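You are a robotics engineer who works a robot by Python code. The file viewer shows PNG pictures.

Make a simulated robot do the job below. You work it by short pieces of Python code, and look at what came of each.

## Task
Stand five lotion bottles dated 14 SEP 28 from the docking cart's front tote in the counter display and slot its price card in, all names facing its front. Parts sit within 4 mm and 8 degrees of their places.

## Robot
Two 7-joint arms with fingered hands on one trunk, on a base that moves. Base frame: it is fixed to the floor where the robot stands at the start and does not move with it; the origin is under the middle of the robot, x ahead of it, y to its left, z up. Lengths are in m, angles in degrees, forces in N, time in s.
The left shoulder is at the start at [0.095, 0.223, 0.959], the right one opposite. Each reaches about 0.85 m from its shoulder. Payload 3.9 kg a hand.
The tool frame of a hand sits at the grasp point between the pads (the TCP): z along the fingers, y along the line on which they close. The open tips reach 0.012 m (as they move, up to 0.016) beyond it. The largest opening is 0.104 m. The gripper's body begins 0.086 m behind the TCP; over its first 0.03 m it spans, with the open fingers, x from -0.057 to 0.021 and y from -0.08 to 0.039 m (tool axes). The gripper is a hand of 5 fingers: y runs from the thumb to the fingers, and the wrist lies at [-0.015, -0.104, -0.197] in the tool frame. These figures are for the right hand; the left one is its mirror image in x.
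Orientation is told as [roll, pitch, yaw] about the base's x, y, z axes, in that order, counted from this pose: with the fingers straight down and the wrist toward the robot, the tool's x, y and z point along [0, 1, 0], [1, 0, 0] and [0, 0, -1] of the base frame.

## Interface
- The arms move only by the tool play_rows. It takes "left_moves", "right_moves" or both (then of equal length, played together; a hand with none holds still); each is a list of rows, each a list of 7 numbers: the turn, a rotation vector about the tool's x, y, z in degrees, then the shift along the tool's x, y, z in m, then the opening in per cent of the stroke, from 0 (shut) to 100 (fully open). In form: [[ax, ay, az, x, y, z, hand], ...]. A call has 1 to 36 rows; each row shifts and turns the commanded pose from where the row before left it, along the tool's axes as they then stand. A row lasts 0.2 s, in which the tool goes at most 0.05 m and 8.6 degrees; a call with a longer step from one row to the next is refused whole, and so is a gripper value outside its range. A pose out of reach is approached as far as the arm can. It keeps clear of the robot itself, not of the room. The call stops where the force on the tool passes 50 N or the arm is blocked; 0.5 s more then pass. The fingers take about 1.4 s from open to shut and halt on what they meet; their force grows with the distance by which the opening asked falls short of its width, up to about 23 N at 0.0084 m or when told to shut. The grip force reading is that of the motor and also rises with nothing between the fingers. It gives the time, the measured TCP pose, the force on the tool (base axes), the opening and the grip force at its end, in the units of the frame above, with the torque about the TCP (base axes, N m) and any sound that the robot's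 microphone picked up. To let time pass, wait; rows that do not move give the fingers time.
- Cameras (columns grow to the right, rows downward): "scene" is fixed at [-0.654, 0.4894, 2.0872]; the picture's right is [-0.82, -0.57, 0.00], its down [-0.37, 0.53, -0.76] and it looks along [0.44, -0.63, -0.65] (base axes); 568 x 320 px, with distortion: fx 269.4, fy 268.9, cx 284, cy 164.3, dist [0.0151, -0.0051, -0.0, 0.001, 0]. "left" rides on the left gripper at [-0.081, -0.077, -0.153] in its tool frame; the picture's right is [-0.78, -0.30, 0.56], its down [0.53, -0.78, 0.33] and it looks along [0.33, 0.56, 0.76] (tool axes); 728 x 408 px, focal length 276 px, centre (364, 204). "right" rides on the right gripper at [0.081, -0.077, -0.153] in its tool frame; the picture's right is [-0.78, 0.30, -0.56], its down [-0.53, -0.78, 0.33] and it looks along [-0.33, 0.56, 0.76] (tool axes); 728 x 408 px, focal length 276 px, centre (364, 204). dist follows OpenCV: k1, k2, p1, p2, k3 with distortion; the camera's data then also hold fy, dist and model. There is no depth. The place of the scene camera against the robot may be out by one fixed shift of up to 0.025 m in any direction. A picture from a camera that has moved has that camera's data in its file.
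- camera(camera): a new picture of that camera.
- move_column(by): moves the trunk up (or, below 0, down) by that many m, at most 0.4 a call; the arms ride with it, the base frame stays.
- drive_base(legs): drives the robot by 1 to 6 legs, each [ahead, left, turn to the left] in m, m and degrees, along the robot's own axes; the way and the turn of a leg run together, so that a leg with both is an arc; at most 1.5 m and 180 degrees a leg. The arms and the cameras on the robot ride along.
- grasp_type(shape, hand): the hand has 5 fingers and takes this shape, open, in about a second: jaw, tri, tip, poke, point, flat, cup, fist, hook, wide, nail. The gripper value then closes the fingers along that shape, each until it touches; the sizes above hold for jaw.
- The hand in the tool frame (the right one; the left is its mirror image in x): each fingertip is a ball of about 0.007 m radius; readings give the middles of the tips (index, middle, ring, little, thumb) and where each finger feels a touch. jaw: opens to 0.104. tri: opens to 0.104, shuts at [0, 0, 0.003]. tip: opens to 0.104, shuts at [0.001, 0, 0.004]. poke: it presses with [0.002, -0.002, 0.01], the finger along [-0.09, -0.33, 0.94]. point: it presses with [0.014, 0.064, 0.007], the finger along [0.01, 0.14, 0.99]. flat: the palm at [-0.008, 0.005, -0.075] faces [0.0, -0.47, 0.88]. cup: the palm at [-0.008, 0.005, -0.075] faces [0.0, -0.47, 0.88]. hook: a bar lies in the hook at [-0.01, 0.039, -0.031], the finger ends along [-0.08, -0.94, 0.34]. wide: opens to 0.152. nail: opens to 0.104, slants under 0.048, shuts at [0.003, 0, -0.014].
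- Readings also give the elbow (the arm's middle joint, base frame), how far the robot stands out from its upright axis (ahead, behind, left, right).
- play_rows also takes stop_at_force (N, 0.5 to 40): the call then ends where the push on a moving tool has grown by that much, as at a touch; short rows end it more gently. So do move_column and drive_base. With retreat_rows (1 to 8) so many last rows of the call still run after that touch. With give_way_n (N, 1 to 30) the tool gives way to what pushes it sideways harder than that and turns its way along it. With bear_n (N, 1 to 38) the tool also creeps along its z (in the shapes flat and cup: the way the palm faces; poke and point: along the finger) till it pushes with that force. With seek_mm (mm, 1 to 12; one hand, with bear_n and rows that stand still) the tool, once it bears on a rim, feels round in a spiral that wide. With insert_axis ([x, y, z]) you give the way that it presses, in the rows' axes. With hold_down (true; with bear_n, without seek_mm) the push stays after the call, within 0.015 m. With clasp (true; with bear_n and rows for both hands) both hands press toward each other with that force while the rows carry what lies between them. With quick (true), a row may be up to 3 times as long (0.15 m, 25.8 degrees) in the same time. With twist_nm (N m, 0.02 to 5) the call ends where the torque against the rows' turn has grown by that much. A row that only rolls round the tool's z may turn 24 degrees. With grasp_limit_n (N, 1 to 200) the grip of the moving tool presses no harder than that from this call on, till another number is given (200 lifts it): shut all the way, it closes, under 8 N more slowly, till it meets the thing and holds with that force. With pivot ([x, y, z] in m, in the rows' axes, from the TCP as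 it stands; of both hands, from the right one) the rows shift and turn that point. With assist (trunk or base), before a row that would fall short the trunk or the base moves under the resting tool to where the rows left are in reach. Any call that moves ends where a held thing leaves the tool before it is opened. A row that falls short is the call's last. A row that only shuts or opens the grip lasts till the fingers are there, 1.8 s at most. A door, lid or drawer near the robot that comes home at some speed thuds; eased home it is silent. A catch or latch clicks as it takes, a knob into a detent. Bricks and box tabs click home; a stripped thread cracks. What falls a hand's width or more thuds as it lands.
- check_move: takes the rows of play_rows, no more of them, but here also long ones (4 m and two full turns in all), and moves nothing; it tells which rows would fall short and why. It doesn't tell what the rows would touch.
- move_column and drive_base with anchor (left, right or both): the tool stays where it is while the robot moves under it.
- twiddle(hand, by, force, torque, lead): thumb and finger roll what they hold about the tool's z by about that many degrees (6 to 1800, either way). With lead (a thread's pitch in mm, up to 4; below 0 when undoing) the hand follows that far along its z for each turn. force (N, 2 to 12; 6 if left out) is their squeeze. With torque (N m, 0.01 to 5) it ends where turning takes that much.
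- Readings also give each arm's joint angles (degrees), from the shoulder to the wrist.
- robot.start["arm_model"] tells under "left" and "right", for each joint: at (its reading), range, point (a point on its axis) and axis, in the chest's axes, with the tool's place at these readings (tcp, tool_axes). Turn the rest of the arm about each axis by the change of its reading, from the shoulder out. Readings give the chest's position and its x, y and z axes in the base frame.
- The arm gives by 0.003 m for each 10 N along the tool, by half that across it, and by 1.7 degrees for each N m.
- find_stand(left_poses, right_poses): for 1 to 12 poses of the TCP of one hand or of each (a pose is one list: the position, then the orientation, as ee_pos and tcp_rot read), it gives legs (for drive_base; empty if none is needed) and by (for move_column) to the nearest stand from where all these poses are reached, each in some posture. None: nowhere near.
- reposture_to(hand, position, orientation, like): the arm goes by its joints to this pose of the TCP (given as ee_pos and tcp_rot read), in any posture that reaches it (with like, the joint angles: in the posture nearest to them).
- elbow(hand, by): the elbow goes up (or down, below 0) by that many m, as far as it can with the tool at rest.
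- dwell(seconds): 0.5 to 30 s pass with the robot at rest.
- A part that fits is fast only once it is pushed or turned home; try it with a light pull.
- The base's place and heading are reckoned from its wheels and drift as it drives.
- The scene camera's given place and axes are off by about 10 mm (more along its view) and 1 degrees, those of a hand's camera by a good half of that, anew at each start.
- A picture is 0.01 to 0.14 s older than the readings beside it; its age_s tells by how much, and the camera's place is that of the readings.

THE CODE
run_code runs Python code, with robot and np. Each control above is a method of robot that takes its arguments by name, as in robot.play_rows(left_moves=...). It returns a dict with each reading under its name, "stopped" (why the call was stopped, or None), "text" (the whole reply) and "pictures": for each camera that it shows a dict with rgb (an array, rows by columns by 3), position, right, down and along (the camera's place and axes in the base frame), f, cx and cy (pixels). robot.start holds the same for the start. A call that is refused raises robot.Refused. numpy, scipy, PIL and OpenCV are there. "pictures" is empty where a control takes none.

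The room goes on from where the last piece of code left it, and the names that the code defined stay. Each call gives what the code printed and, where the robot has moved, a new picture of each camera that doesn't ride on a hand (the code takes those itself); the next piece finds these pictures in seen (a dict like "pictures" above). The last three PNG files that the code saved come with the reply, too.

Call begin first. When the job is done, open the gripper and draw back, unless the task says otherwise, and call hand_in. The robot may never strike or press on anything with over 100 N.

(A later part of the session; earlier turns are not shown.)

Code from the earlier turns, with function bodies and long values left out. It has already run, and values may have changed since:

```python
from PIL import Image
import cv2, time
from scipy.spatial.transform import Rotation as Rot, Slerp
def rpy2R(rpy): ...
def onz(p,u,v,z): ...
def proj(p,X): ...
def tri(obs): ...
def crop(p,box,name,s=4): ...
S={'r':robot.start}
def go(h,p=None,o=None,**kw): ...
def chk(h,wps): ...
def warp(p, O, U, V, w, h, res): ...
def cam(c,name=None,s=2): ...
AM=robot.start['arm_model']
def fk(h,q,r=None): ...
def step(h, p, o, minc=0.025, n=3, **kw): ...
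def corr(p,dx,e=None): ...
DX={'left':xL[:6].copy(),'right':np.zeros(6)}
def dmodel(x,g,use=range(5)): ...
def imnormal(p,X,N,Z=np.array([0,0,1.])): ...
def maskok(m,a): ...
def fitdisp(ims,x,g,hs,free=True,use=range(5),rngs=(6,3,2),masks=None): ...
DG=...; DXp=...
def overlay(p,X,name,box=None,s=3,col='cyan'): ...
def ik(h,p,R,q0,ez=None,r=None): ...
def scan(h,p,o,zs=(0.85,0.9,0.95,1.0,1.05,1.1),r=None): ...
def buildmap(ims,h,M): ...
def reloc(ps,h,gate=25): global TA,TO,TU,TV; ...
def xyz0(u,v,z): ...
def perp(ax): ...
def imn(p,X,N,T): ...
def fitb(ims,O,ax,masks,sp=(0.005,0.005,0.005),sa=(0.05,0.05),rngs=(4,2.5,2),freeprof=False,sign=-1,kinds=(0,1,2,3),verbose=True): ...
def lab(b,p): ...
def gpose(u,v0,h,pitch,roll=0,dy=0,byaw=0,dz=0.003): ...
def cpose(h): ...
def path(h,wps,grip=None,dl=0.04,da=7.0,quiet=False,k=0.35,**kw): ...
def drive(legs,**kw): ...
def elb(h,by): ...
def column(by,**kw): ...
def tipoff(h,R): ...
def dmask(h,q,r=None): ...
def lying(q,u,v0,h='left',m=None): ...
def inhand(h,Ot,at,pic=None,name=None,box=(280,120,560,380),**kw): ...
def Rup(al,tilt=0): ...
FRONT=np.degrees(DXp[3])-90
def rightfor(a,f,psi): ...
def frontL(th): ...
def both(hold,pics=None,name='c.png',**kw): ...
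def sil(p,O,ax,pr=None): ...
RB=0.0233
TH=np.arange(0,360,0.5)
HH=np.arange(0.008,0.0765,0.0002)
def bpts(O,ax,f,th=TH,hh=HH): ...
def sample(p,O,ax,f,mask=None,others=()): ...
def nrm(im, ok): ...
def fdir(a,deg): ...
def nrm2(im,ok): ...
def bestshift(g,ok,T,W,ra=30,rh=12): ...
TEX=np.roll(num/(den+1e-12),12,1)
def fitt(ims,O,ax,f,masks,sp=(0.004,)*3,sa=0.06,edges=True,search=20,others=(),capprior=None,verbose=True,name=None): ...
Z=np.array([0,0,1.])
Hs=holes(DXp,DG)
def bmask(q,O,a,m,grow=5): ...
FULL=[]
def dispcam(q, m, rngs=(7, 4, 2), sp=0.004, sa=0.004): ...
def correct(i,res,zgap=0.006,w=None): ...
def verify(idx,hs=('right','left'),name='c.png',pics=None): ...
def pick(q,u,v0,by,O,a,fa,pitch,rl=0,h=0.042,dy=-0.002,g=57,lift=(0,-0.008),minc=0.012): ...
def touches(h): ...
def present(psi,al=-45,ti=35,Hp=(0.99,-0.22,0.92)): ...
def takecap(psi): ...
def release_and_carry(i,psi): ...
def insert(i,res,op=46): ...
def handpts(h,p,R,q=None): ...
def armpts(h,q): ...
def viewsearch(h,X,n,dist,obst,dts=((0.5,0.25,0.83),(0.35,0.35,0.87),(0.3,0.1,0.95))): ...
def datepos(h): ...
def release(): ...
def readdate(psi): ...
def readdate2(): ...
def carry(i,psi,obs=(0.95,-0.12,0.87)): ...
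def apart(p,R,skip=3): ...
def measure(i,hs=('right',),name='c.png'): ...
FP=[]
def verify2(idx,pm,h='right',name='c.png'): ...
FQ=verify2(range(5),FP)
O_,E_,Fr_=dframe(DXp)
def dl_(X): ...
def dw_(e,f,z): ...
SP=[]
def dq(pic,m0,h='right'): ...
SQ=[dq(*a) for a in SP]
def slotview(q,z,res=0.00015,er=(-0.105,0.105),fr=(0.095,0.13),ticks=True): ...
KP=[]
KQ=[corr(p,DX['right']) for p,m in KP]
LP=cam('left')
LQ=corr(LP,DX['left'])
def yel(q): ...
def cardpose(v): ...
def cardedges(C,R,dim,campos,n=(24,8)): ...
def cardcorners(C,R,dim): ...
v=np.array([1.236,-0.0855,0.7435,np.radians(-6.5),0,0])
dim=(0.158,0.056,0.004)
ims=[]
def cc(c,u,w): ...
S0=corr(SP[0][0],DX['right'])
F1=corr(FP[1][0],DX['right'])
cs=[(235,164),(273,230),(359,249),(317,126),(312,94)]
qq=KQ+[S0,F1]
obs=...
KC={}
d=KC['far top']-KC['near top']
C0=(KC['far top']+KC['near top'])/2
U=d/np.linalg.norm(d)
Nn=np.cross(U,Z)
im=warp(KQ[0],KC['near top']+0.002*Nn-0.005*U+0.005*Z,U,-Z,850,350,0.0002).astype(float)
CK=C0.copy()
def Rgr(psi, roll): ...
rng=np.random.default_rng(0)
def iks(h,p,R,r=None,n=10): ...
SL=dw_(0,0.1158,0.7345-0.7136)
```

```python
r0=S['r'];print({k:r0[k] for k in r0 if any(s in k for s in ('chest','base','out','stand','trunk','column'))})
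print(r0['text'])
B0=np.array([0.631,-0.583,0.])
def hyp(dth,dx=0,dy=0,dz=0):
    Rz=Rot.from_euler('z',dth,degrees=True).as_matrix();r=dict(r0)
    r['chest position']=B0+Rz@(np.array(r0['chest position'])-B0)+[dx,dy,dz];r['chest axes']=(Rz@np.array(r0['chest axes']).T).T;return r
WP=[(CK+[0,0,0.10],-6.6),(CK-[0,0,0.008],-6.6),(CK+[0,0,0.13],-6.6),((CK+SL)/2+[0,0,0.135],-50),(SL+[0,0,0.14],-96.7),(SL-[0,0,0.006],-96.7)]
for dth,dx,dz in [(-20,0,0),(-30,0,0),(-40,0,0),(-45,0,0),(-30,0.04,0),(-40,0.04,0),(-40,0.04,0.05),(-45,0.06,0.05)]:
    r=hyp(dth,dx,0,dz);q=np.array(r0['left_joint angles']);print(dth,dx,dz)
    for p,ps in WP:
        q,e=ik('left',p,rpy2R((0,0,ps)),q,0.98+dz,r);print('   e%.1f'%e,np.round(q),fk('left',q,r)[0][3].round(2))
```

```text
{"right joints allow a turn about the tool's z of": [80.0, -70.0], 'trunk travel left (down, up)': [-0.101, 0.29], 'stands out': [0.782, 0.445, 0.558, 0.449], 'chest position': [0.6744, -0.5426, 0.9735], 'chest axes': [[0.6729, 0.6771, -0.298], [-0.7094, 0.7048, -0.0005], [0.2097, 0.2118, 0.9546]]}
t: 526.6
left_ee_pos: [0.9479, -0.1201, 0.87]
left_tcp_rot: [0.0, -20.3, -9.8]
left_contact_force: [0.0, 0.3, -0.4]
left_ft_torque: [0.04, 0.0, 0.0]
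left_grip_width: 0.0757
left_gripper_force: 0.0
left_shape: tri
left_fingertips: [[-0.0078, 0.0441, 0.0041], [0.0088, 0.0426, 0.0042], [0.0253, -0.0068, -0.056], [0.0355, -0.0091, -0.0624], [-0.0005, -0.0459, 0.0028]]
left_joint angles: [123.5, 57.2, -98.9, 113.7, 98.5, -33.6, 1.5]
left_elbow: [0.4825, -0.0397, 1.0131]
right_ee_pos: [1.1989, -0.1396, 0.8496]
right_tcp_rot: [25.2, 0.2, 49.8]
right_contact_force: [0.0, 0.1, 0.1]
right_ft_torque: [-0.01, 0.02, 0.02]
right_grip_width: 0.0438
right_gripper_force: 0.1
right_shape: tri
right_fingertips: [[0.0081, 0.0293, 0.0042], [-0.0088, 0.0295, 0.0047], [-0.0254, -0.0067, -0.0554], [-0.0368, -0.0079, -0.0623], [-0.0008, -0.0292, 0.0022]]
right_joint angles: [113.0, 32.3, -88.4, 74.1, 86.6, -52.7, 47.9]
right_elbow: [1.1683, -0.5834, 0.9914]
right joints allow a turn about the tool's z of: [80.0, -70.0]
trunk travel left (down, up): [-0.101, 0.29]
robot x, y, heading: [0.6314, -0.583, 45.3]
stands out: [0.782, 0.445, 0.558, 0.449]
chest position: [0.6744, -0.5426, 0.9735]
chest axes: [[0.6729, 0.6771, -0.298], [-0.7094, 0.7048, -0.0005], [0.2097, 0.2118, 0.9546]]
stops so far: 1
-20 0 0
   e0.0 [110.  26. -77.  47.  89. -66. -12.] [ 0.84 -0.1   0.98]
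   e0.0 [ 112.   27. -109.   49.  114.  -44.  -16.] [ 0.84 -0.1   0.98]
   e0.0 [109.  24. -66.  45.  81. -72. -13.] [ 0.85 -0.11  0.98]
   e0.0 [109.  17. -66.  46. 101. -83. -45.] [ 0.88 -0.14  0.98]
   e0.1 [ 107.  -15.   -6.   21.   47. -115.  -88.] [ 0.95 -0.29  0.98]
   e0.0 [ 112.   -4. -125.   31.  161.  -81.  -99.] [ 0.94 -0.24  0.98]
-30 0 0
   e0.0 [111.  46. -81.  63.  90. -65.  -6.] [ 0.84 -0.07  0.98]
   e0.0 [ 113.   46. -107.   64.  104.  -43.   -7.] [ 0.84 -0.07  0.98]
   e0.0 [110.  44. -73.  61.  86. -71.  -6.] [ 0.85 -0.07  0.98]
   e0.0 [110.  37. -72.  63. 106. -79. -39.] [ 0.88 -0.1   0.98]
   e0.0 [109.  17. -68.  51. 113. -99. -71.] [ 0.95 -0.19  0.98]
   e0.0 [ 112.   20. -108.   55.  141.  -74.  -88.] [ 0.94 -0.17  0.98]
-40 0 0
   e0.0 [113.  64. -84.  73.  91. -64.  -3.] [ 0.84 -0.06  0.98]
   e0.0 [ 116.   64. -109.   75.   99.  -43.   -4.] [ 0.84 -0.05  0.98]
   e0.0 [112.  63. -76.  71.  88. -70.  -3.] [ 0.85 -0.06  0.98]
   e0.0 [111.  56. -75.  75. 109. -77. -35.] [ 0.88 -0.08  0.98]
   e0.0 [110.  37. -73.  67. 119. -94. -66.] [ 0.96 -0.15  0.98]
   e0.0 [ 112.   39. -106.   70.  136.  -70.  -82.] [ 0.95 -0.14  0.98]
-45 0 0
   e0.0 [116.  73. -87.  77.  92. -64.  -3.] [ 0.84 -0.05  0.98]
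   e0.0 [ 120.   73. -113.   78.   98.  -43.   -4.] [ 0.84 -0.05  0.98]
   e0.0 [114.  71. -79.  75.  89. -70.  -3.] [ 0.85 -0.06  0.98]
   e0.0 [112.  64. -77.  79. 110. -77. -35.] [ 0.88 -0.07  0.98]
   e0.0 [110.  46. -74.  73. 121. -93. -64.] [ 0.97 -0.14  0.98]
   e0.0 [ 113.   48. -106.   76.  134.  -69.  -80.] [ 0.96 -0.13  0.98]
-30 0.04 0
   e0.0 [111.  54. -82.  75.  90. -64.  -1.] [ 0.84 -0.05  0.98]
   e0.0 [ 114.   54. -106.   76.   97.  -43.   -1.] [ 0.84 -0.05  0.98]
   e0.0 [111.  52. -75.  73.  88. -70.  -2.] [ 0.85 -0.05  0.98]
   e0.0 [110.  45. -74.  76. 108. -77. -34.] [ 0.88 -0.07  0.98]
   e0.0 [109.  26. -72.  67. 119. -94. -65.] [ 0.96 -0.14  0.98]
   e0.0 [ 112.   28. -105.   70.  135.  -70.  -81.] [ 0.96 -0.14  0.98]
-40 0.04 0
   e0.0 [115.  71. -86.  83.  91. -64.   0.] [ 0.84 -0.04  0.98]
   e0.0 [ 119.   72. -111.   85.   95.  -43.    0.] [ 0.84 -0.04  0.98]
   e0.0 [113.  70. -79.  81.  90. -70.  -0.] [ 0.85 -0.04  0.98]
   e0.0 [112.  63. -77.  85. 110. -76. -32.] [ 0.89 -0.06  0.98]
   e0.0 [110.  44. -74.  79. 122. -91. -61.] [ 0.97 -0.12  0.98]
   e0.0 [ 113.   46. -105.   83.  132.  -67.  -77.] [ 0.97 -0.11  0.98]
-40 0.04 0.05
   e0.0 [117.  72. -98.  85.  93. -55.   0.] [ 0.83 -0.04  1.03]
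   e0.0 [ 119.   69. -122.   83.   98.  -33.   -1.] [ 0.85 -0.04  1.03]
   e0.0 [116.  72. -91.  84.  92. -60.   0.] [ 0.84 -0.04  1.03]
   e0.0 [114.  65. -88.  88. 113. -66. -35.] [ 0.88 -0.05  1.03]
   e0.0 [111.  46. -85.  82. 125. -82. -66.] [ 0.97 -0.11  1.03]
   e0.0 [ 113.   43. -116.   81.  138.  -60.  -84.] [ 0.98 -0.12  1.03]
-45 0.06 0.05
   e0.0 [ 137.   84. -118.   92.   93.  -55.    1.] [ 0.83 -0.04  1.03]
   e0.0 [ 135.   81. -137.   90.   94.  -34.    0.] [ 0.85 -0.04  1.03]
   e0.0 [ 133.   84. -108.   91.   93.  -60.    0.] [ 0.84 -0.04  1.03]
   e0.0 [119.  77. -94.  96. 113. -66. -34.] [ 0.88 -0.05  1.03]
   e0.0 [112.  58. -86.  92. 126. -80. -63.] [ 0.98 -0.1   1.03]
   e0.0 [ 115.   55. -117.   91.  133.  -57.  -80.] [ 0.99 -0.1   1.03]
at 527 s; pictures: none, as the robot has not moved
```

```python
go('right',(1.19,-0.16,0.93),None,dl=0.025,quiet=True)
go('right',(1.15,-0.35,0.95),(0,0,60),dl=0.03,da=5)
step('left',(0.92,-0.05,0.93),(0,-10,10),n=2,dl=0.03)
r=S['r'];print(r['stands out'])
# predicted sweep of both arms
for dth in (-10,-20,-30,-40):
    Rz=Rot.from_euler('z',dth,degrees=True).as_matrix()
    print(dth,[ (B0+Rz@(np.array(r[k])-B0)).round(2).tolist() for k in ('left_ee_pos','left_elbow','right_ee_pos','right_elbow')])
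pr=cam('right');Image.fromarray(pr['rgb']).save('a.png')
```

```text
right t 529.6 pos [1.1493, -0.3522, 0.9476] rot [0.1, 0.0, 60.1] F [-0.1, -0.2, -0.9] T [0.0, 0.0, -0.01] w 0.0438 gf 0.0 elb [1.1658, -0.7347, 1.0522] J [131.9, 56.3, -86.9, 112.6, 87.2, -79.4, 43.7]
left t 531.4 pos [0.9201, -0.0507, 0.9299] rot [-0.3, -10.1, 10.0] F [0.9, 0.7, 0.2] T [-0.02, 0.05, 0.03] w 0.0757 gf 0.1 elb [0.4796, -0.0556, 1.0601] J [132.7, 55.7, -99.1, 106.0, 93.7, -52.9, 19.2]
  min clear ('palm', (0.181, 'farwall'))
[0.645, 0.444, 0.553, 0.552]
-10 [[1.01, -0.11, 0.93], [0.57, -0.04, 1.06], [1.18, -0.45, 0.95], [1.13, -0.83, 1.05]]
-20 [[1.08, -0.18, 0.93], [0.67, -0.04, 1.06], [1.2, -0.54, 0.95], [1.08, -0.91, 1.05]]
-30 [[1.15, -0.27, 0.93], [0.76, -0.05, 1.06], [1.2, -0.64, 0.95], [1.02, -0.98, 1.05]]
-40 [[1.19, -0.36, 0.93], [0.85, -0.08, 1.06], [1.18, -0.74, 0.95], [0.94, -1.04, 1.05]]
at 531 s; pictures: scene, a.png
```

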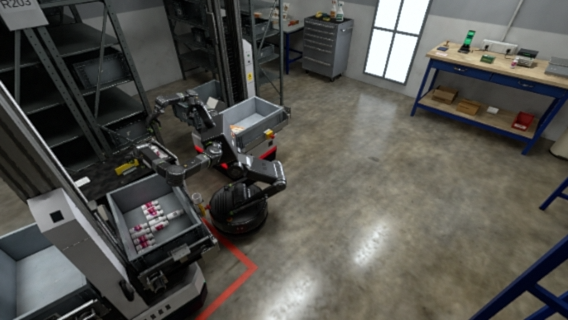

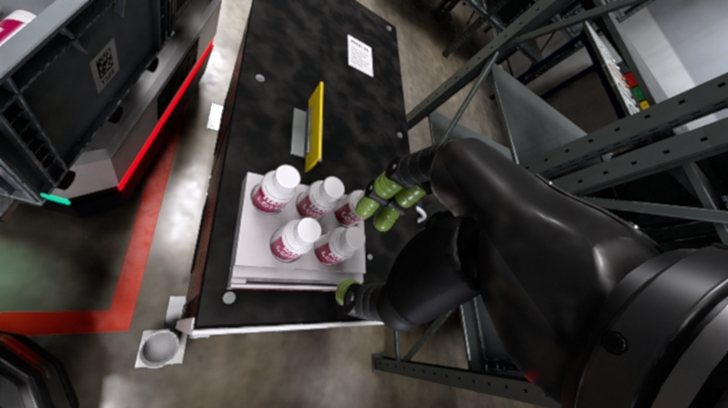

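```python
sc=seen['scene'];crop(sc,(130,0,330,250),'a.png',5)
for uvv,z in [((219,112),0.76),((258,98),0.76),((289,113),0.76),((243,139),0.76),((250,95),0.8),((228,105),0.8),((250,95),0.4),((228,105),0.4),((250,95),1.0),((228,105),1.0)]:
    print(uvv,z,np.round(onz(sc,*uvv,z),2))
```

```text
(219, 112) 0.76 [ 1.22 -1.09  0.76]
(258, 98) 0.76 [ 1.1  -1.54  0.76]
(289, 113) 0.76 [ 0.64 -1.47  0.76]
(243, 139) 0.76 [ 0.72 -0.87  0.76]
(250, 95) 0.8 [ 1.16 -1.49  0.8 ]
(228, 105) 0.8 [ 1.19 -1.19  0.8 ]
(250, 95) 0.4 [ 1.72 -2.1   0.4 ]
(228, 105) 0.4 [ 1.77 -1.71  0.4 ]
(250, 95) 1.0 [ 0.88 -1.18  1.  ]
(228, 105) 1.0 [ 0.91 -0.93  1.  ]
at 531 s; pictures: a.png
```

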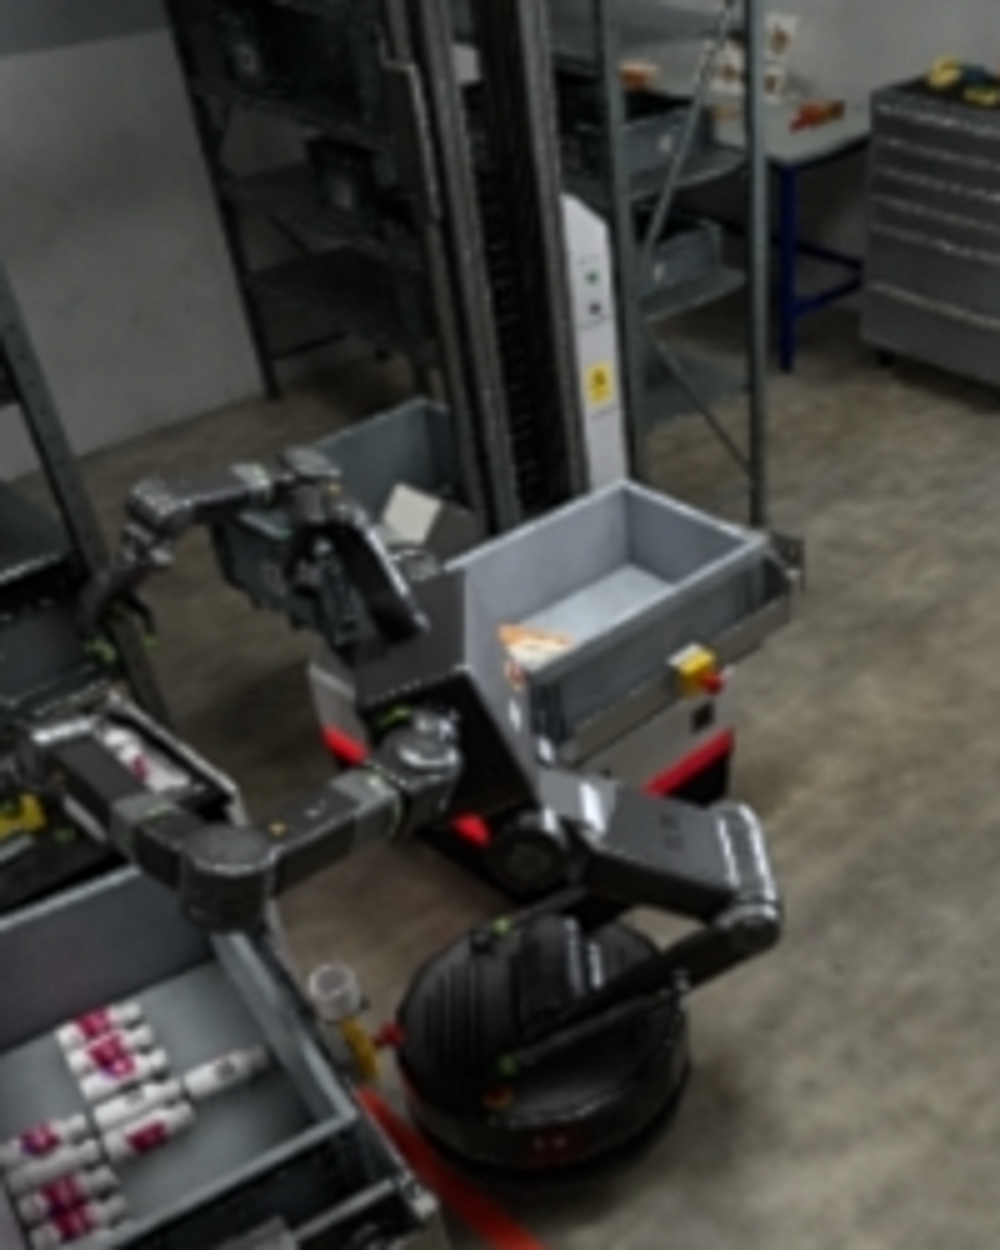

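```python
r=drive([[0,0,-19]],stop_at_force=8)
if not r['stopped']: r=drive([[0,0,-19]],stop_at_force=8)
print(r['stopped'])
pl=cam('left');pr=cam('right');Image.fromarray(np.vstack([pl['rgb'],pr['rgb']])).save('a.png')
```

```text
left t 534.6 pos [1.0823, -0.1795, 0.9313] rot [-0.2, -10.2, -9.8] F [0.7, 0.5, -0.5] T [0.03, 0.0, 0.02] w 0.0757 gf 0.1 elb [0.667, -0.0337, 1.0579] J [132.7, 55.7, -99.1, 106.1, 93.7, -52.9, 19.3]
right t 534.6 pos [1.1978, -0.5413, 0.9471] rot [0.1, 0.0, 40.5] F [0.7, -0.1, -0.1] T [-0.05, 0.0, -0.02] w 0.0438 gf 0.0 elb [1.0823, -0.9071, 1.0535] J [130.2, 56.3, -86.1, 112.6, 86.5, -79.4, 43.7]
base [0.6337, -0.5836, 25.5] out [0.644, 0.444, 0.553, 0.553] chest [0.6812, -0.5621, 0.9825] [0.8663, 0.4125, -0.2816] travel [-0.109, 0.283]
left t 537.8 pos [1.1936, -0.3531, 0.9318] rot [0.0, -10.1, -29.2] F [0.4, -0.4, 0.0] T [0.02, 0.01, 0.01] w 0.0757 gf 0.0 elb [0.8536, -0.0747, 1.0576] J [132.7, 55.7, -99.1, 106.1, 93.7, -52.9, 19.3]
right t 537.8 pos [1.1809, -0.7314, 0.9486] rot [0.2, 0.0, 20.8] F [-0.1, -0.3, -0.5] T [0.03, -0.02, 0.0] w 0.0438 gf 0.1 elb [0.9516, -1.04, 1.0537] J [130.2, 56.3, -86.1, 112.6, 86.5, -79.4, 43.7]
base [0.6316, -0.5831, 6.0] out [0.644, 0.444, 0.553, 0.552] chest [0.6847, -0.5795, 0.9821] [0.9543, 0.0997, -0.2816] travel [-0.109, 0.283]
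None
at 538 s; pictures: scene, a.png
```

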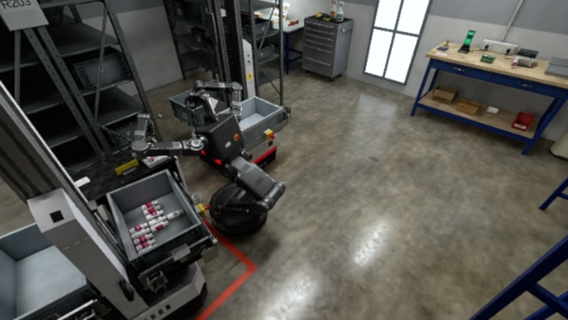

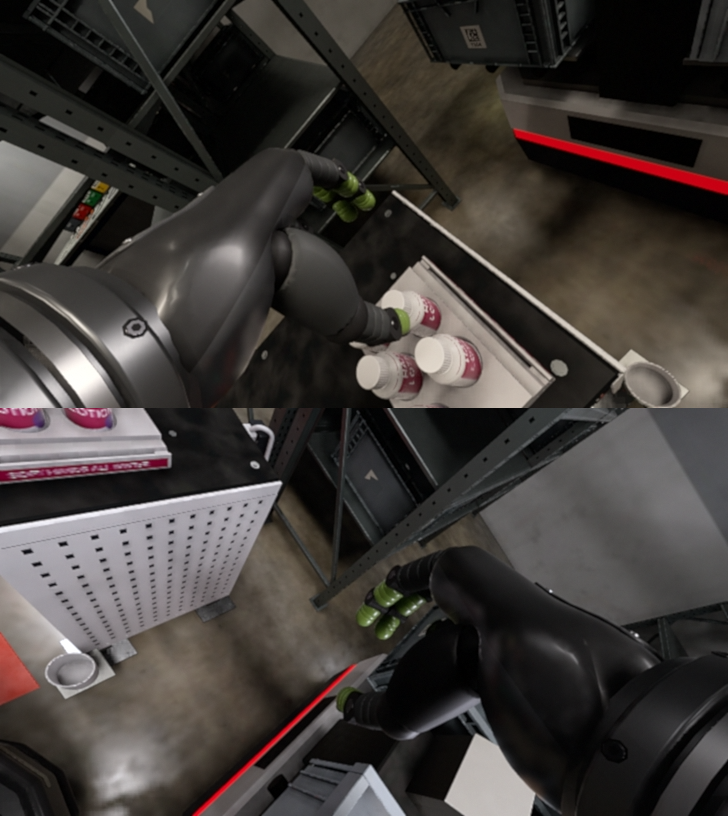

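```python
X,e=tri([(pr,487,366),(sc,212,102)]);print('2nd cart screen',X,e)
step('left',(1.225,-0.09,0.90),(0,0,-6.6),n=3,dl=0.03,grip=40)
chk('right',[((1.24,-0.48,0.86),(25,0,65))])
scan('right',(1.24,-0.48,0.86),(25,0,65),zs=(0.95,1.0,1.05))
```

```text
2nd cart screen [ 1.3453 -1.0997  0.7932] [0.0341 0.0341]
left t 541.8 pos [1.2235, -0.0874, 0.8983] rot [-0.3, -0.2, -6.7] F [-0.6, -0.2, -0.3] T [-0.05, 0.0, 0.02] w 0.042 gf 0.1 elb [0.8253, -0.0541, 1.0249] J [127.4, 63.3, -96.8, 74.1, 97.0, -66.7, -1.7]
  min clear ('upper', (0.154, 'rightwall'))
every row is in reach
right fingertips at the last pose, as now bent (base frame): [[1.243, -0.449, 0.859], [1.258, -0.457, 0.851], [1.278, -0.506, 0.898], [1.29, -0.513, 0.9], [1.226, -0.507, 0.856]]
0.95 err 0.0 [102.  13. -66.  58. 104. -76.  -8.] [ 1.074 -0.818  0.95 ] {'upper': 0.547, 'fore': 0.565, 'fore2': 0.558, 'wrist': 0.519, 'palm': 0.453, 'cam': 0.489}
1.0 err 0.0 [112.  15. -88.  58. 125. -66. -13.] [ 1.072 -0.83   1.   ] {'upper': 0.559, 'fore': 0.589, 'fore2': 0.563, 'wrist': 0.519, 'palm': 0.453, 'cam': 0.489}
1.05 err 0.0 [ 122.   14. -109.   58.  148.  -58.  -22.] [ 1.064 -0.823  1.05 ] {'upper': 0.563, 'fore': 0.603, 'fore2': 0.563, 'wrist': 0.519, 'palm': 0.453, 'cam': 0.489}
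at 542 s; pictures: scene
```

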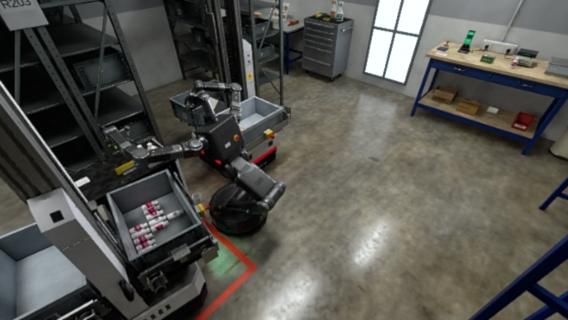

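```python
GP=[]
for pp,oo in [((1.24,-0.48,0.86),(25,0,65)),((1.27,-0.42,0.84),(20,0,65)),((1.20,-0.42,0.84),(25,0,65))]:
    r=go('right',pp,oo,dl=0.03,da=5);pic=cam('right');GP.append((pic,dmask('right',corr(pic,DX['right']))))
print(DXp,DG)
ims=[]
for pic,m in GP:
    q=corr(pic,DX['right']);X,N,sg=dmodel(DXp,DG,[]);overlay(q,X,'t.png',(100,0,500,300),3);ims.append(np.array(Image.open('t.png')))
Image.fromarray(np.vstack(ims[:2])).save('a.png')
```

```text
right t 544.4 pos [1.2404, -0.4803, 0.8601] rot [25.0, 0.4, 65.4] F [0.0, -0.2, -0.2] T [0.04, -0.01, -0.01] w 0.0438 gf 0.0 elb [1.0701, -0.8285, 0.9733] J [105.3, 14.3, -74.6, 57.9, 112.5, -71.8, -10.0]
right t 545.7 pos [1.2719, -0.4185, 0.8392] rot [19.9, -0.2, 64.8] F [0.1, 0.0, -0.4] T [-0.01, 0.0, -0.02] w 0.0438 gf 0.1 elb [1.0733, -0.75, 0.9723] J [107.9, 1.0, -75.4, 41.3, 108.5, -69.9, -15.4]
right t 546.9 pos [1.2016, -0.4206, 0.8366] rot [24.7, 0.2, 64.9] F [-0.9, -1.1, -0.3] T [-0.03, -0.02, -0.01] w 0.0438 gf 0.0 elb [1.076, -0.8079, 0.9594] J [105.4, 11.1, -76.9, 66.3, 108.1, -65.0, 0.7]
[ 1.2196 -0.2359  0.7136 -0.1167] [0.0652 0.0653 0.0238 0.0984 0.0343 0.098 ]
at 547 s; pictures: scene, t.png, a.png
```

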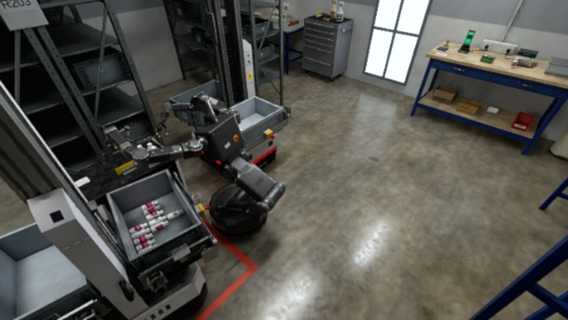

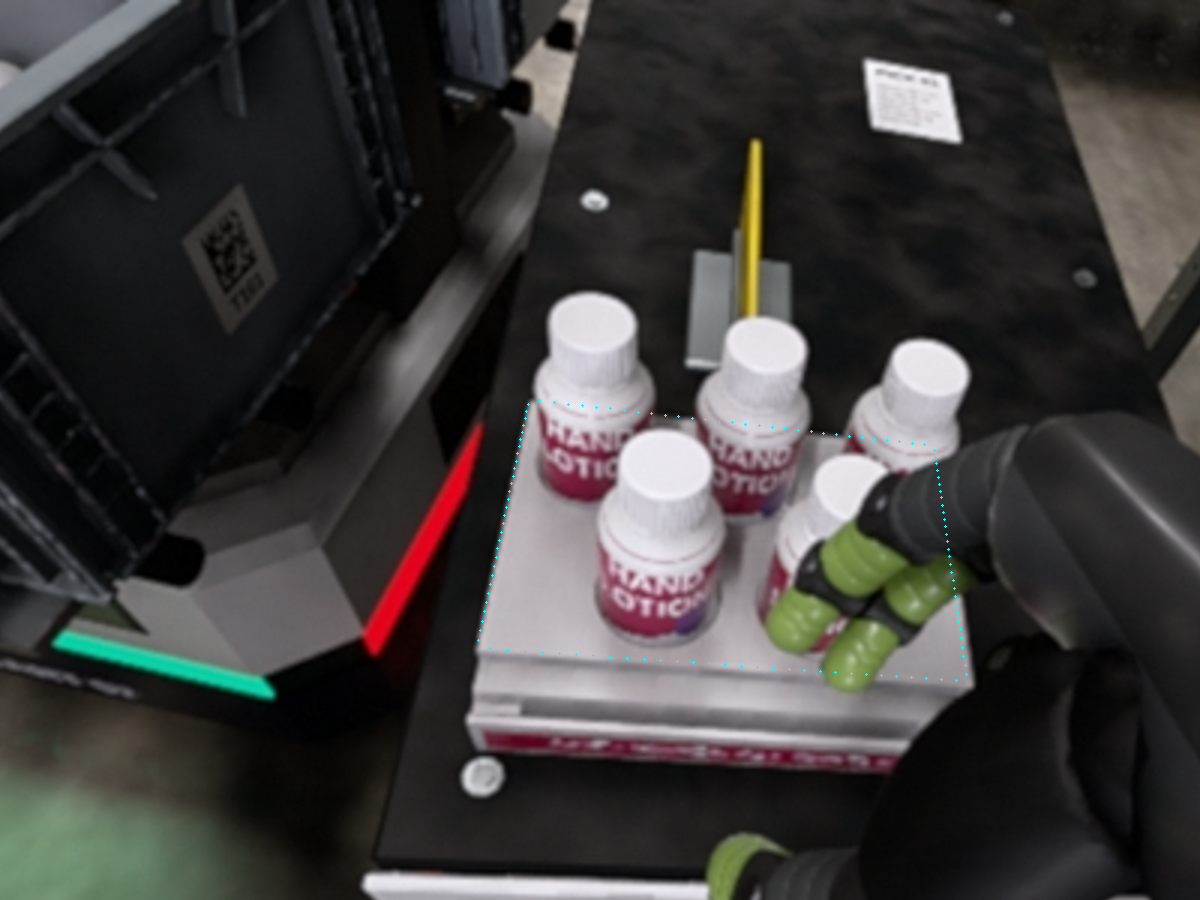

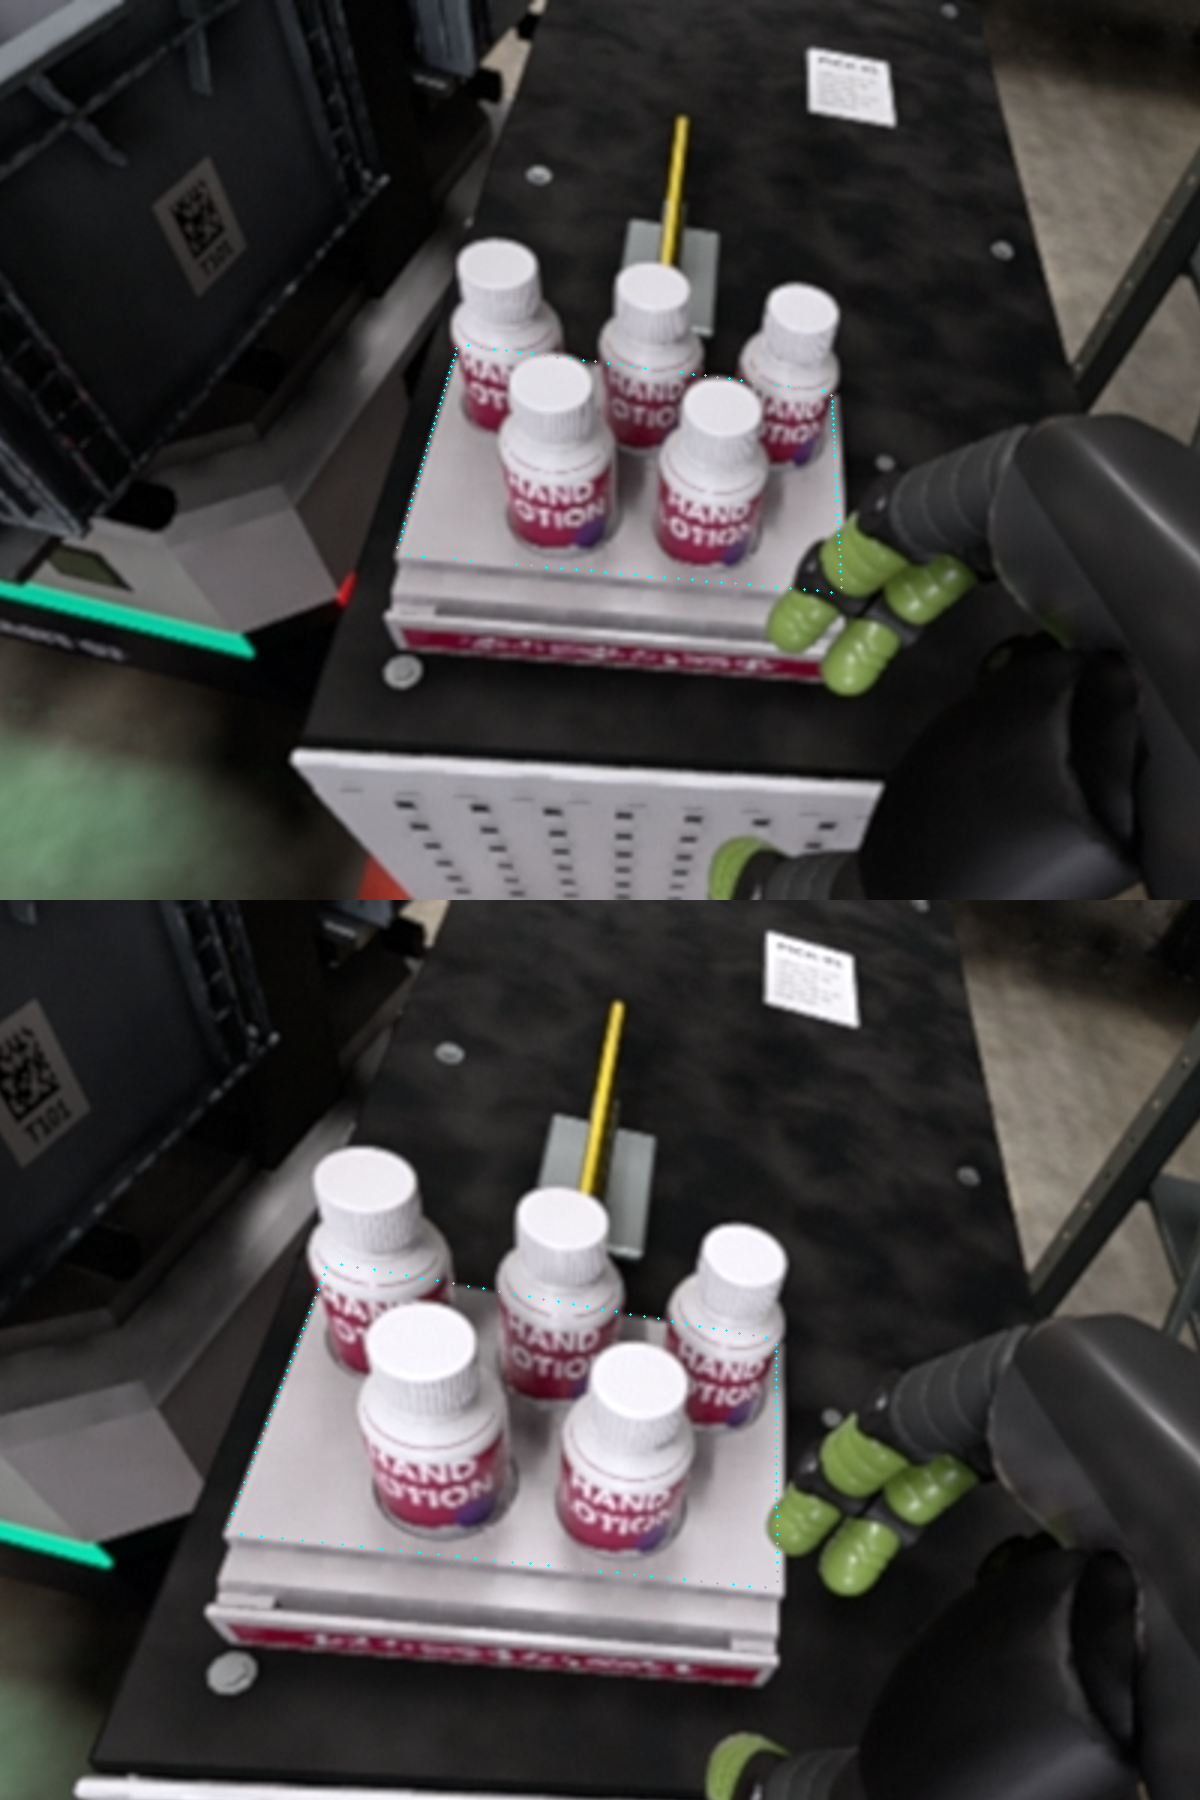

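```python
GQ=verify2(range(5),GP)
go('right',(1.27,-0.42,0.86),(20,0,65),dl=0.03,quiet=True)
LK=[]
for pp,oo in [((1.21,-0.04,0.86),(0,0,-6.6)),((1.26,-0.03,0.83),(0,0,-6.6)),((1.238,-0.082,0.80),(0,0,-6.6))]:
    r=go('left',pp,oo,dl=0.02,da=5);pic=cam('left');LK.append((pic,dmask('left',corr(pic,DX['left']))))
v=np.r_[CK,np.radians(-6.6),0,0];dim=(0.159,0.054,0.004);ims=[]
for pic,m in LK:
    q=corr(pic,DX['left']);K=cardcorners(*cardpose(v),dim);X,N,sg=dmodel(DXp,DG,[]);overlay(q,np.vstack([K,X]),'t.png',(250,100,728,408),2);ims.append(np.array(Image.open('t.png')))
Image.fromarray(np.vstack(ims)).save('a.png')
```

```text
dispcam mm [-0.9  6.  -5.5] deg [ 0.02 -0.01  0.12] n 46 rms 0.32
  dispcam mm [-1.2  4.2 -5.1] deg [ 0.03 -0.07  0.21] n 57 rms 0.30
  dispcam mm [-0.1  3.9 -4. ] deg [ 0.02 -0.04  0.15] n 39 rms 0.29
  fitt dv mm [ 0.2 -0.6  0.5] deg [0.8 0.8 3.1] n [3008, 3521, 4308] rms 0.212
hole 0 bottom mm [  1.   0. -28.] tilt [-0.9 -0.7] name err 3.1
  fitt dv mm [-1.1  0.4 -0.3] deg [-0.5  1.1 -0.5] n [3439, 4395, 4300] rms 0.140
hole 1 bottom mm [ -1.4   1.4 -28.8] tilt [ 0.4 -1.2] name err -0.5
  fitt dv mm [-0.4  0.5 -1.1] deg [-0.5  1.1 -6.3] n [3665, 4186, 1818] rms 0.180
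hole 2 bottom mm [ -0.7   1.5 -29.6] tilt [ 0.3 -1.2] name err -6.4
  fitt dv mm [-1.4  1.3  0. ] deg [-0.1  1.6 -0.2] n [6124, 5394, 5332] rms 0.136
hole 3 bottom mm [ -1.3   2.7 -28.4] tilt [-0.1 -1.6] name err -0.2
  fitt dv mm [-1.5  0.3 -1.3] deg [-0.4  1.1 -3.5] n [5642, 4636, 473] rms 0.135
hole 4 bottom mm [ -1.8   1.2 -29.8] tilt [ 0.3 -1.1] name err -3.5
left t 549.9 pos [1.2094, -0.0401, 0.861] rot [0.1, 0.2, -6.7] F [1.1, -0.3, -0.4] T [-0.01, 0.0, -0.01] w 0.0421 gf 0.0 elb [0.8075, -0.047, 1.0032] J [124.3, 67.5, -96.4, 71.8, 98.7, -64.5, -9.2]
left t 551.0 pos [1.2596, -0.0315, 0.8311] rot [0.1, -0.1, -6.1] F [-1.0, 0.7, 0.3] T [0.01, 0.03, -0.04] w 0.0421 gf 0.1 elb [0.8574, -0.0658, 0.9972] J [117.8, 58.5, -94.9, 57.2, 101.5, -60.6, -15.6]
left t 552.1 pos [1.2357, -0.0834, 0.8008] rot [0.4, 0.0, -6.6] F [-0.6, 0.5, 0.8] T [-0.01, 0.01, 0.0] w 0.0421 gf 0.1 elb [0.8288, -0.053, 0.9909] J [118.0, 64.5, -99.1, 76.2, 94.8, -54.7, -1.5]
at 552 s; pictures: scene, t.png, a.png
```

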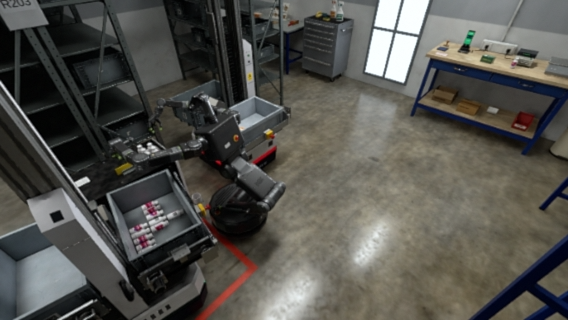

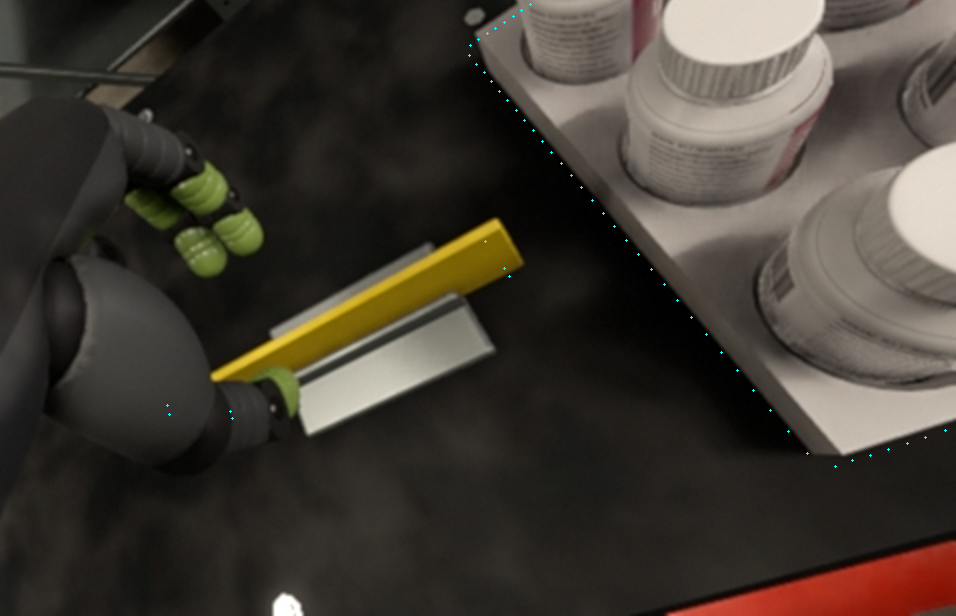

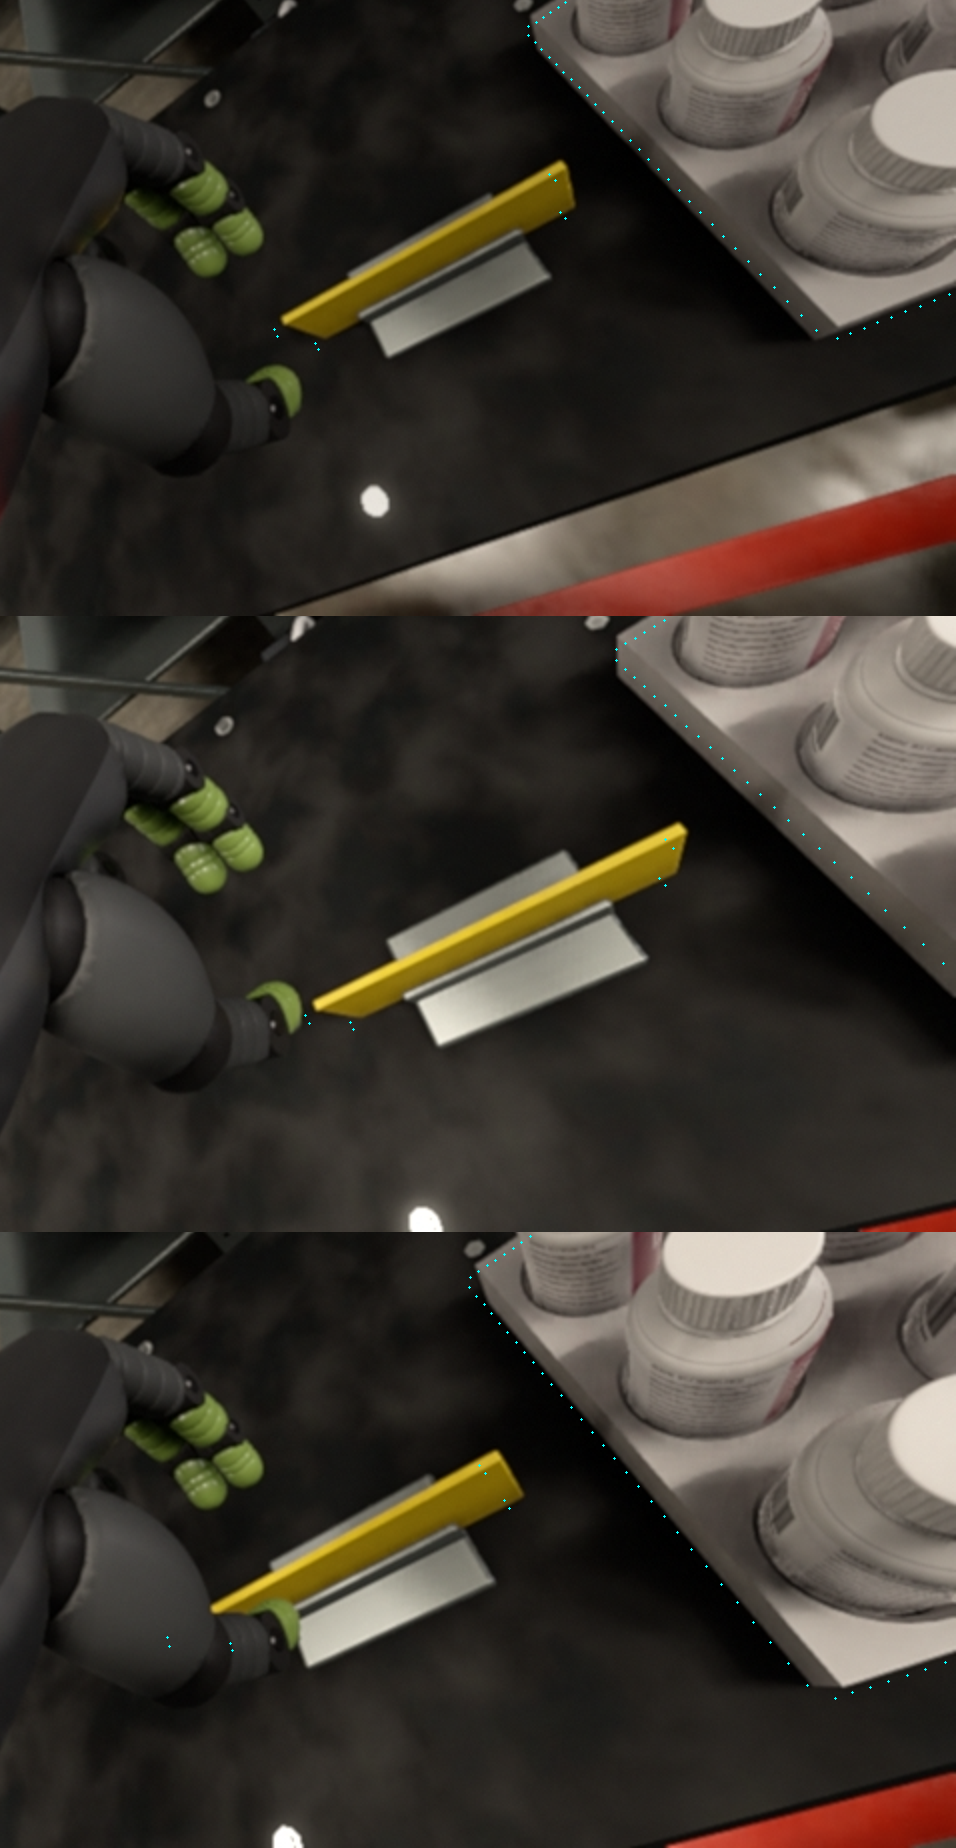

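```python
LKQ=[dq(p,m,'left') for p,m in LK]
AQ=FQ+SQ+GQ+LKQ;AM_=[m for p,m in FP+SP+GP+LK]
f0=Fr_.copy()
def hmask(q,m,i):
    e1,e2=perp(Z);t=np.linspace(0,2*np.pi,24)[:,None];c=np.cos(t)*e1+np.sin(t)*e2
    X=np.vstack([Hs[i]+h_*Z+RB*c for h_ in (0.001,0.05)]);k=np.zeros_like(m);cv2.fillPoly(k,[cv2.convexHull(proj(q,X).astype(np.int32))],255);return m&k
BF={}
for i in range(5):
    mm=[hmask(q,m,i) for q,m in zip(AQ,AM_)];oth=[(Hs[j]-[0,0,0.0285],Z) for j in FULL if j!=i]
    O,a,f=fitt(AQ,Hs[i]-[0,0,0.0285],Z,f0,mm,sp=(0.001,0.001,0.002),sa=0.01,edges=False,search=0,others=oth);BF[i]=(O,a,f)
    print('hole',i,'bottom mm',np.round((O-Hs[i])*1e3,1),'tilt',np.round(np.degrees(a[:2]),1),'name err %.1f'%(np.degrees(np.arctan2(f[1],f[0]))-FRONT))
print(TH[[0,1,-1]],HH[[0,1,-1]],TEX.shape)
```

```text
dispcam mm [-2.9 -3.  -3.9] deg [-0.02  0.16  0.22] n 44 rms 0.30
  dispcam mm [-5.3 -4.1 -1.3] deg [-0.05  0.16  0.13] n 34 rms 0.35
  dispcam mm [-1.8  0.8 -3.1] deg [0.02 0.09 0.25] n 45 rms 0.24
  fitt dv mm [-0.7 -1.6  3.7] deg [0.4 2.4 5.9] n [5025, 4250, 3873, 898, 4449, 4734, 3264, 3687, 4486, 3798, 343] rms 0.320
hole 0 bottom mm [ -0.2   0.4 -24.8] tilt [-0.7 -2.3] name err 5.9
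  fitt dv mm [-2.4 -0.1  1.6] deg [-2.1  1.4  1.7] n [5386, 5068, 4368, 3467, 3767, 4980, 3576, 4403, 4295, 4535, 4311, 3588] rms 0.198
hole 1 bottom mm [ -4.1   1.2 -26.9] tilt [ 2.  -1.6] name err 1.7
  fitt dv mm [-0.8 -0.   0.3] deg [ 0.6  1.6 -3.6] n [2456, 5053, 1116, 4755, 4272, 4953, 3743, 4225, 1846, 4918, 5302, 4368] rms 0.192
hole 2 bottom mm [ -0.2   1.3 -28.2] tilt [-0.8 -1.5] name err -3.5
  fitt dv mm [-2.   1.4 -0.1] deg [0.7 1.6 2. ] n [2382, 5274, 5198, 2901, 6149, 5451, 5325, 2719, 1221] rms 0.198
hole 3 bottom mm [ -1.3   2.7 -28.6] tilt [-0.9 -1.5] name err 2.0
  fitt dv mm [-1.1  0.3 -1. ] deg [-0.3  1.4 -2.8] n [4289, 3637, 601, 5694, 4663, 428, 4636, 1290, 4797] rms 0.212
hole 4 bottom mm [ -1.2   1.5 -29.5] tilt [ 0.2 -1.4] name err -2.8
[  0.    0.5 359.5] [0.008  0.0082 0.0764] (343, 720)
at 552 s; pictures: none, as the robot has not moved
```

```python
def single(q,m,i,show=False):
    oth=[(Hs[j]-[0,0,0.0285],Z) for j in FULL if j!=i];mm=hmask(q,m,i);O0=Hs[i]-[0,0,0.0285]
    _,ok,_=sample(q,O0,Z,f0,mm,oth)
    if ok[10:-4:3,::3].sum()<3000: return None
    import io,contextlib
    b=io.StringIO()
    with contextlib.redirect_stdout(b): O,a,f=fitt([q],O0,Z,f0,[mm],sp=(0.004,0.004,0.004),sa=0.008,edges=False,search=0,others=oth)
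    rms=float(b.getvalue().split('rms')[-1]);d=q['position']-Hs[i]
    return O,a,f,rms,np.degrees(np.arctan2(d@E_,d@Fr_)),np.degrees(np.arctan2(d[2]-0.03,np.linalg.norm(d[:2]))),sample(q,O,a,f,mm,oth)
RS1={}
for i in range(5):
    for k,(q,m) in enumerate(zip(AQ,AM_)):
        s=single(q,m,i)
        if s is None: continue
        RS1[i,k]=s;O,a,f,rms,az,el,_=s
        print(i,k,'az %.0f el %.0f'%(az,el),'rms %.2f'%rms,dl_(O)-dl_(Hs[i]),'name %.1f'%(np.degrees(np.arctan2(f[1],f[0]))-FRONT))
```

```text
0 0 az -2 el 55 rms 0.15 [  0.8  -2.5 -33.6] name -0.2
0 1 az 32 el 47 rms 0.26 [ -0.3  -0.5 -28.8] name 0.1
0 2 az 14 el 45 rms 0.23 [  0.7  -0.3 -27.7] name 3.2
0 4 az 26 el 58 rms 0.31 [ -1.2  -2.1 -31.6] name 1.9
0 5 az 33 el 49 rms 0.52 [ -7.  -19.5 -42.4] name -9.3
0 6 az 15 el 42 rms 0.20 [  0.5   0.5 -28.7] name 4.0
0 7 az 21 el 46 rms 0.27 [  0.3   1.8 -26.3] name 4.6
0 8 az 8 el 46 rms 0.16 [  0.2  -2.2 -31.2] name 2.2
1 0 az -21 el 53 rms 0.22 [  1.6  -3.6 -33.5] name -2.3
1 1 az 17 el 50 rms 0.20 [ -2.5  -2.1 -31.5] name 1.0
1 2 az -2 el 46 rms 0.13 [  0.5  -2.9 -30.9] name -1.7
1 3 az -27 el 62 rms 0.17 [ -0.4  -0.1 -31.5] name -2.4
1 4 az 0 el 61 rms 0.17 [ -1.5  -2.4 -33.3] name -0.6
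1 5 az 11 el 54 rms 0.27 [ -3.9  -2.3 -31.4] name 0.4
1 6 az 3 el 43 rms 0.10 [ -1.2  -1.2 -30.5] name -0.9
1 7 az 6 el 47 rms 0.14 [ -2.   -3.1 -32.2] name 0.4
1 8 az -7 el 46 rms 0.16 [  0.3  -5.  -33.7] name -3.3
1 9 az -135 el 60 rms 0.15 [ -1.8  -3.3 -21.8] name 6.1
1 10 az -153 el 60 rms 0.23 [ -2.   -5.4 -17.3] name 5.2
1 11 az -133 el 63 rms 0.18 [ -2.4  -4.4 -18.7] name 19.3
2 1 az -1 el 52 rms 0.14 [ -1.8  -1.8 -32.1] name -2.3
2 3 az -46 el 56 rms 0.17 [  1.8  -0.2 -34.6] name -6.2
2 4 az -25 el 58 rms 0.19 [  1.3  -2.6 -35.2] name -5.7
2 5 az -14 el 53 rms 0.22 [  0.5  -3.1 -33.4] name -4.8
2 6 az -9 el 42 rms 0.15 [ -0.6  -1.1 -30.8] name -5.7
2 7 az -10 el 47 rms 0.16 [ -0.3  -3.1 -32.8] name -5.5
2 9 az -123 el 52 rms 0.15 [ -1.9  -3.5 -24.4] name 3.5
2 10 az -134 el 54 rms 0.19 [ -1.7  -9.5 -16.1] name 11.2
2 11 az -117 el 52 rms 0.19 [ -4.5  -2.1 -23. ] name 11.8
3 0 az -18 el 64 rms 0.14 [ -0.8  -3.5 -34.3] name -1.5
3 1 az 34 el 57 rms 0.18 [ -2.7  -2.8 -31.7] name 0.2
3 2 az 9 el 55 rms 0.14 [ -0.9  -3.7 -32.1] name -0.7
3 6 az 12 el 49 rms 0.13 [ -2.1  -3.8 -31.6] name -0.2
3 7 az 18 el 55 rms 0.15 [ -2.1  -3.8 -32.3] name -0.7
3 8 az 0 el 54 rms 0.13 [ -1.5  -4.  -32.4] name -0.5
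4 0 az -41 el 59 rms 0.16 [  0.4  -0.4 -32.8] name -4.8
4 1 az 12 el 61 rms 0.16 [ -2.   -2.4 -33.7] name -2.0
4 6 az -4 el 50 rms 0.13 [ -1.8  -2.6 -33. ] name -2.3
4 7 az -3 el 56 rms 0.14 [ -2.2  -0.9 -30.8] name -2.1
4 9 az -141 el 50 rms 0.23 [  4.4 -22.3 -21.7] name 34.4
4 11 az -141 el 49 rms 0.42 [ 13.4 -33.  -25.9] name 78.3
at 552 s; pictures: none, as the robot has not moved
```

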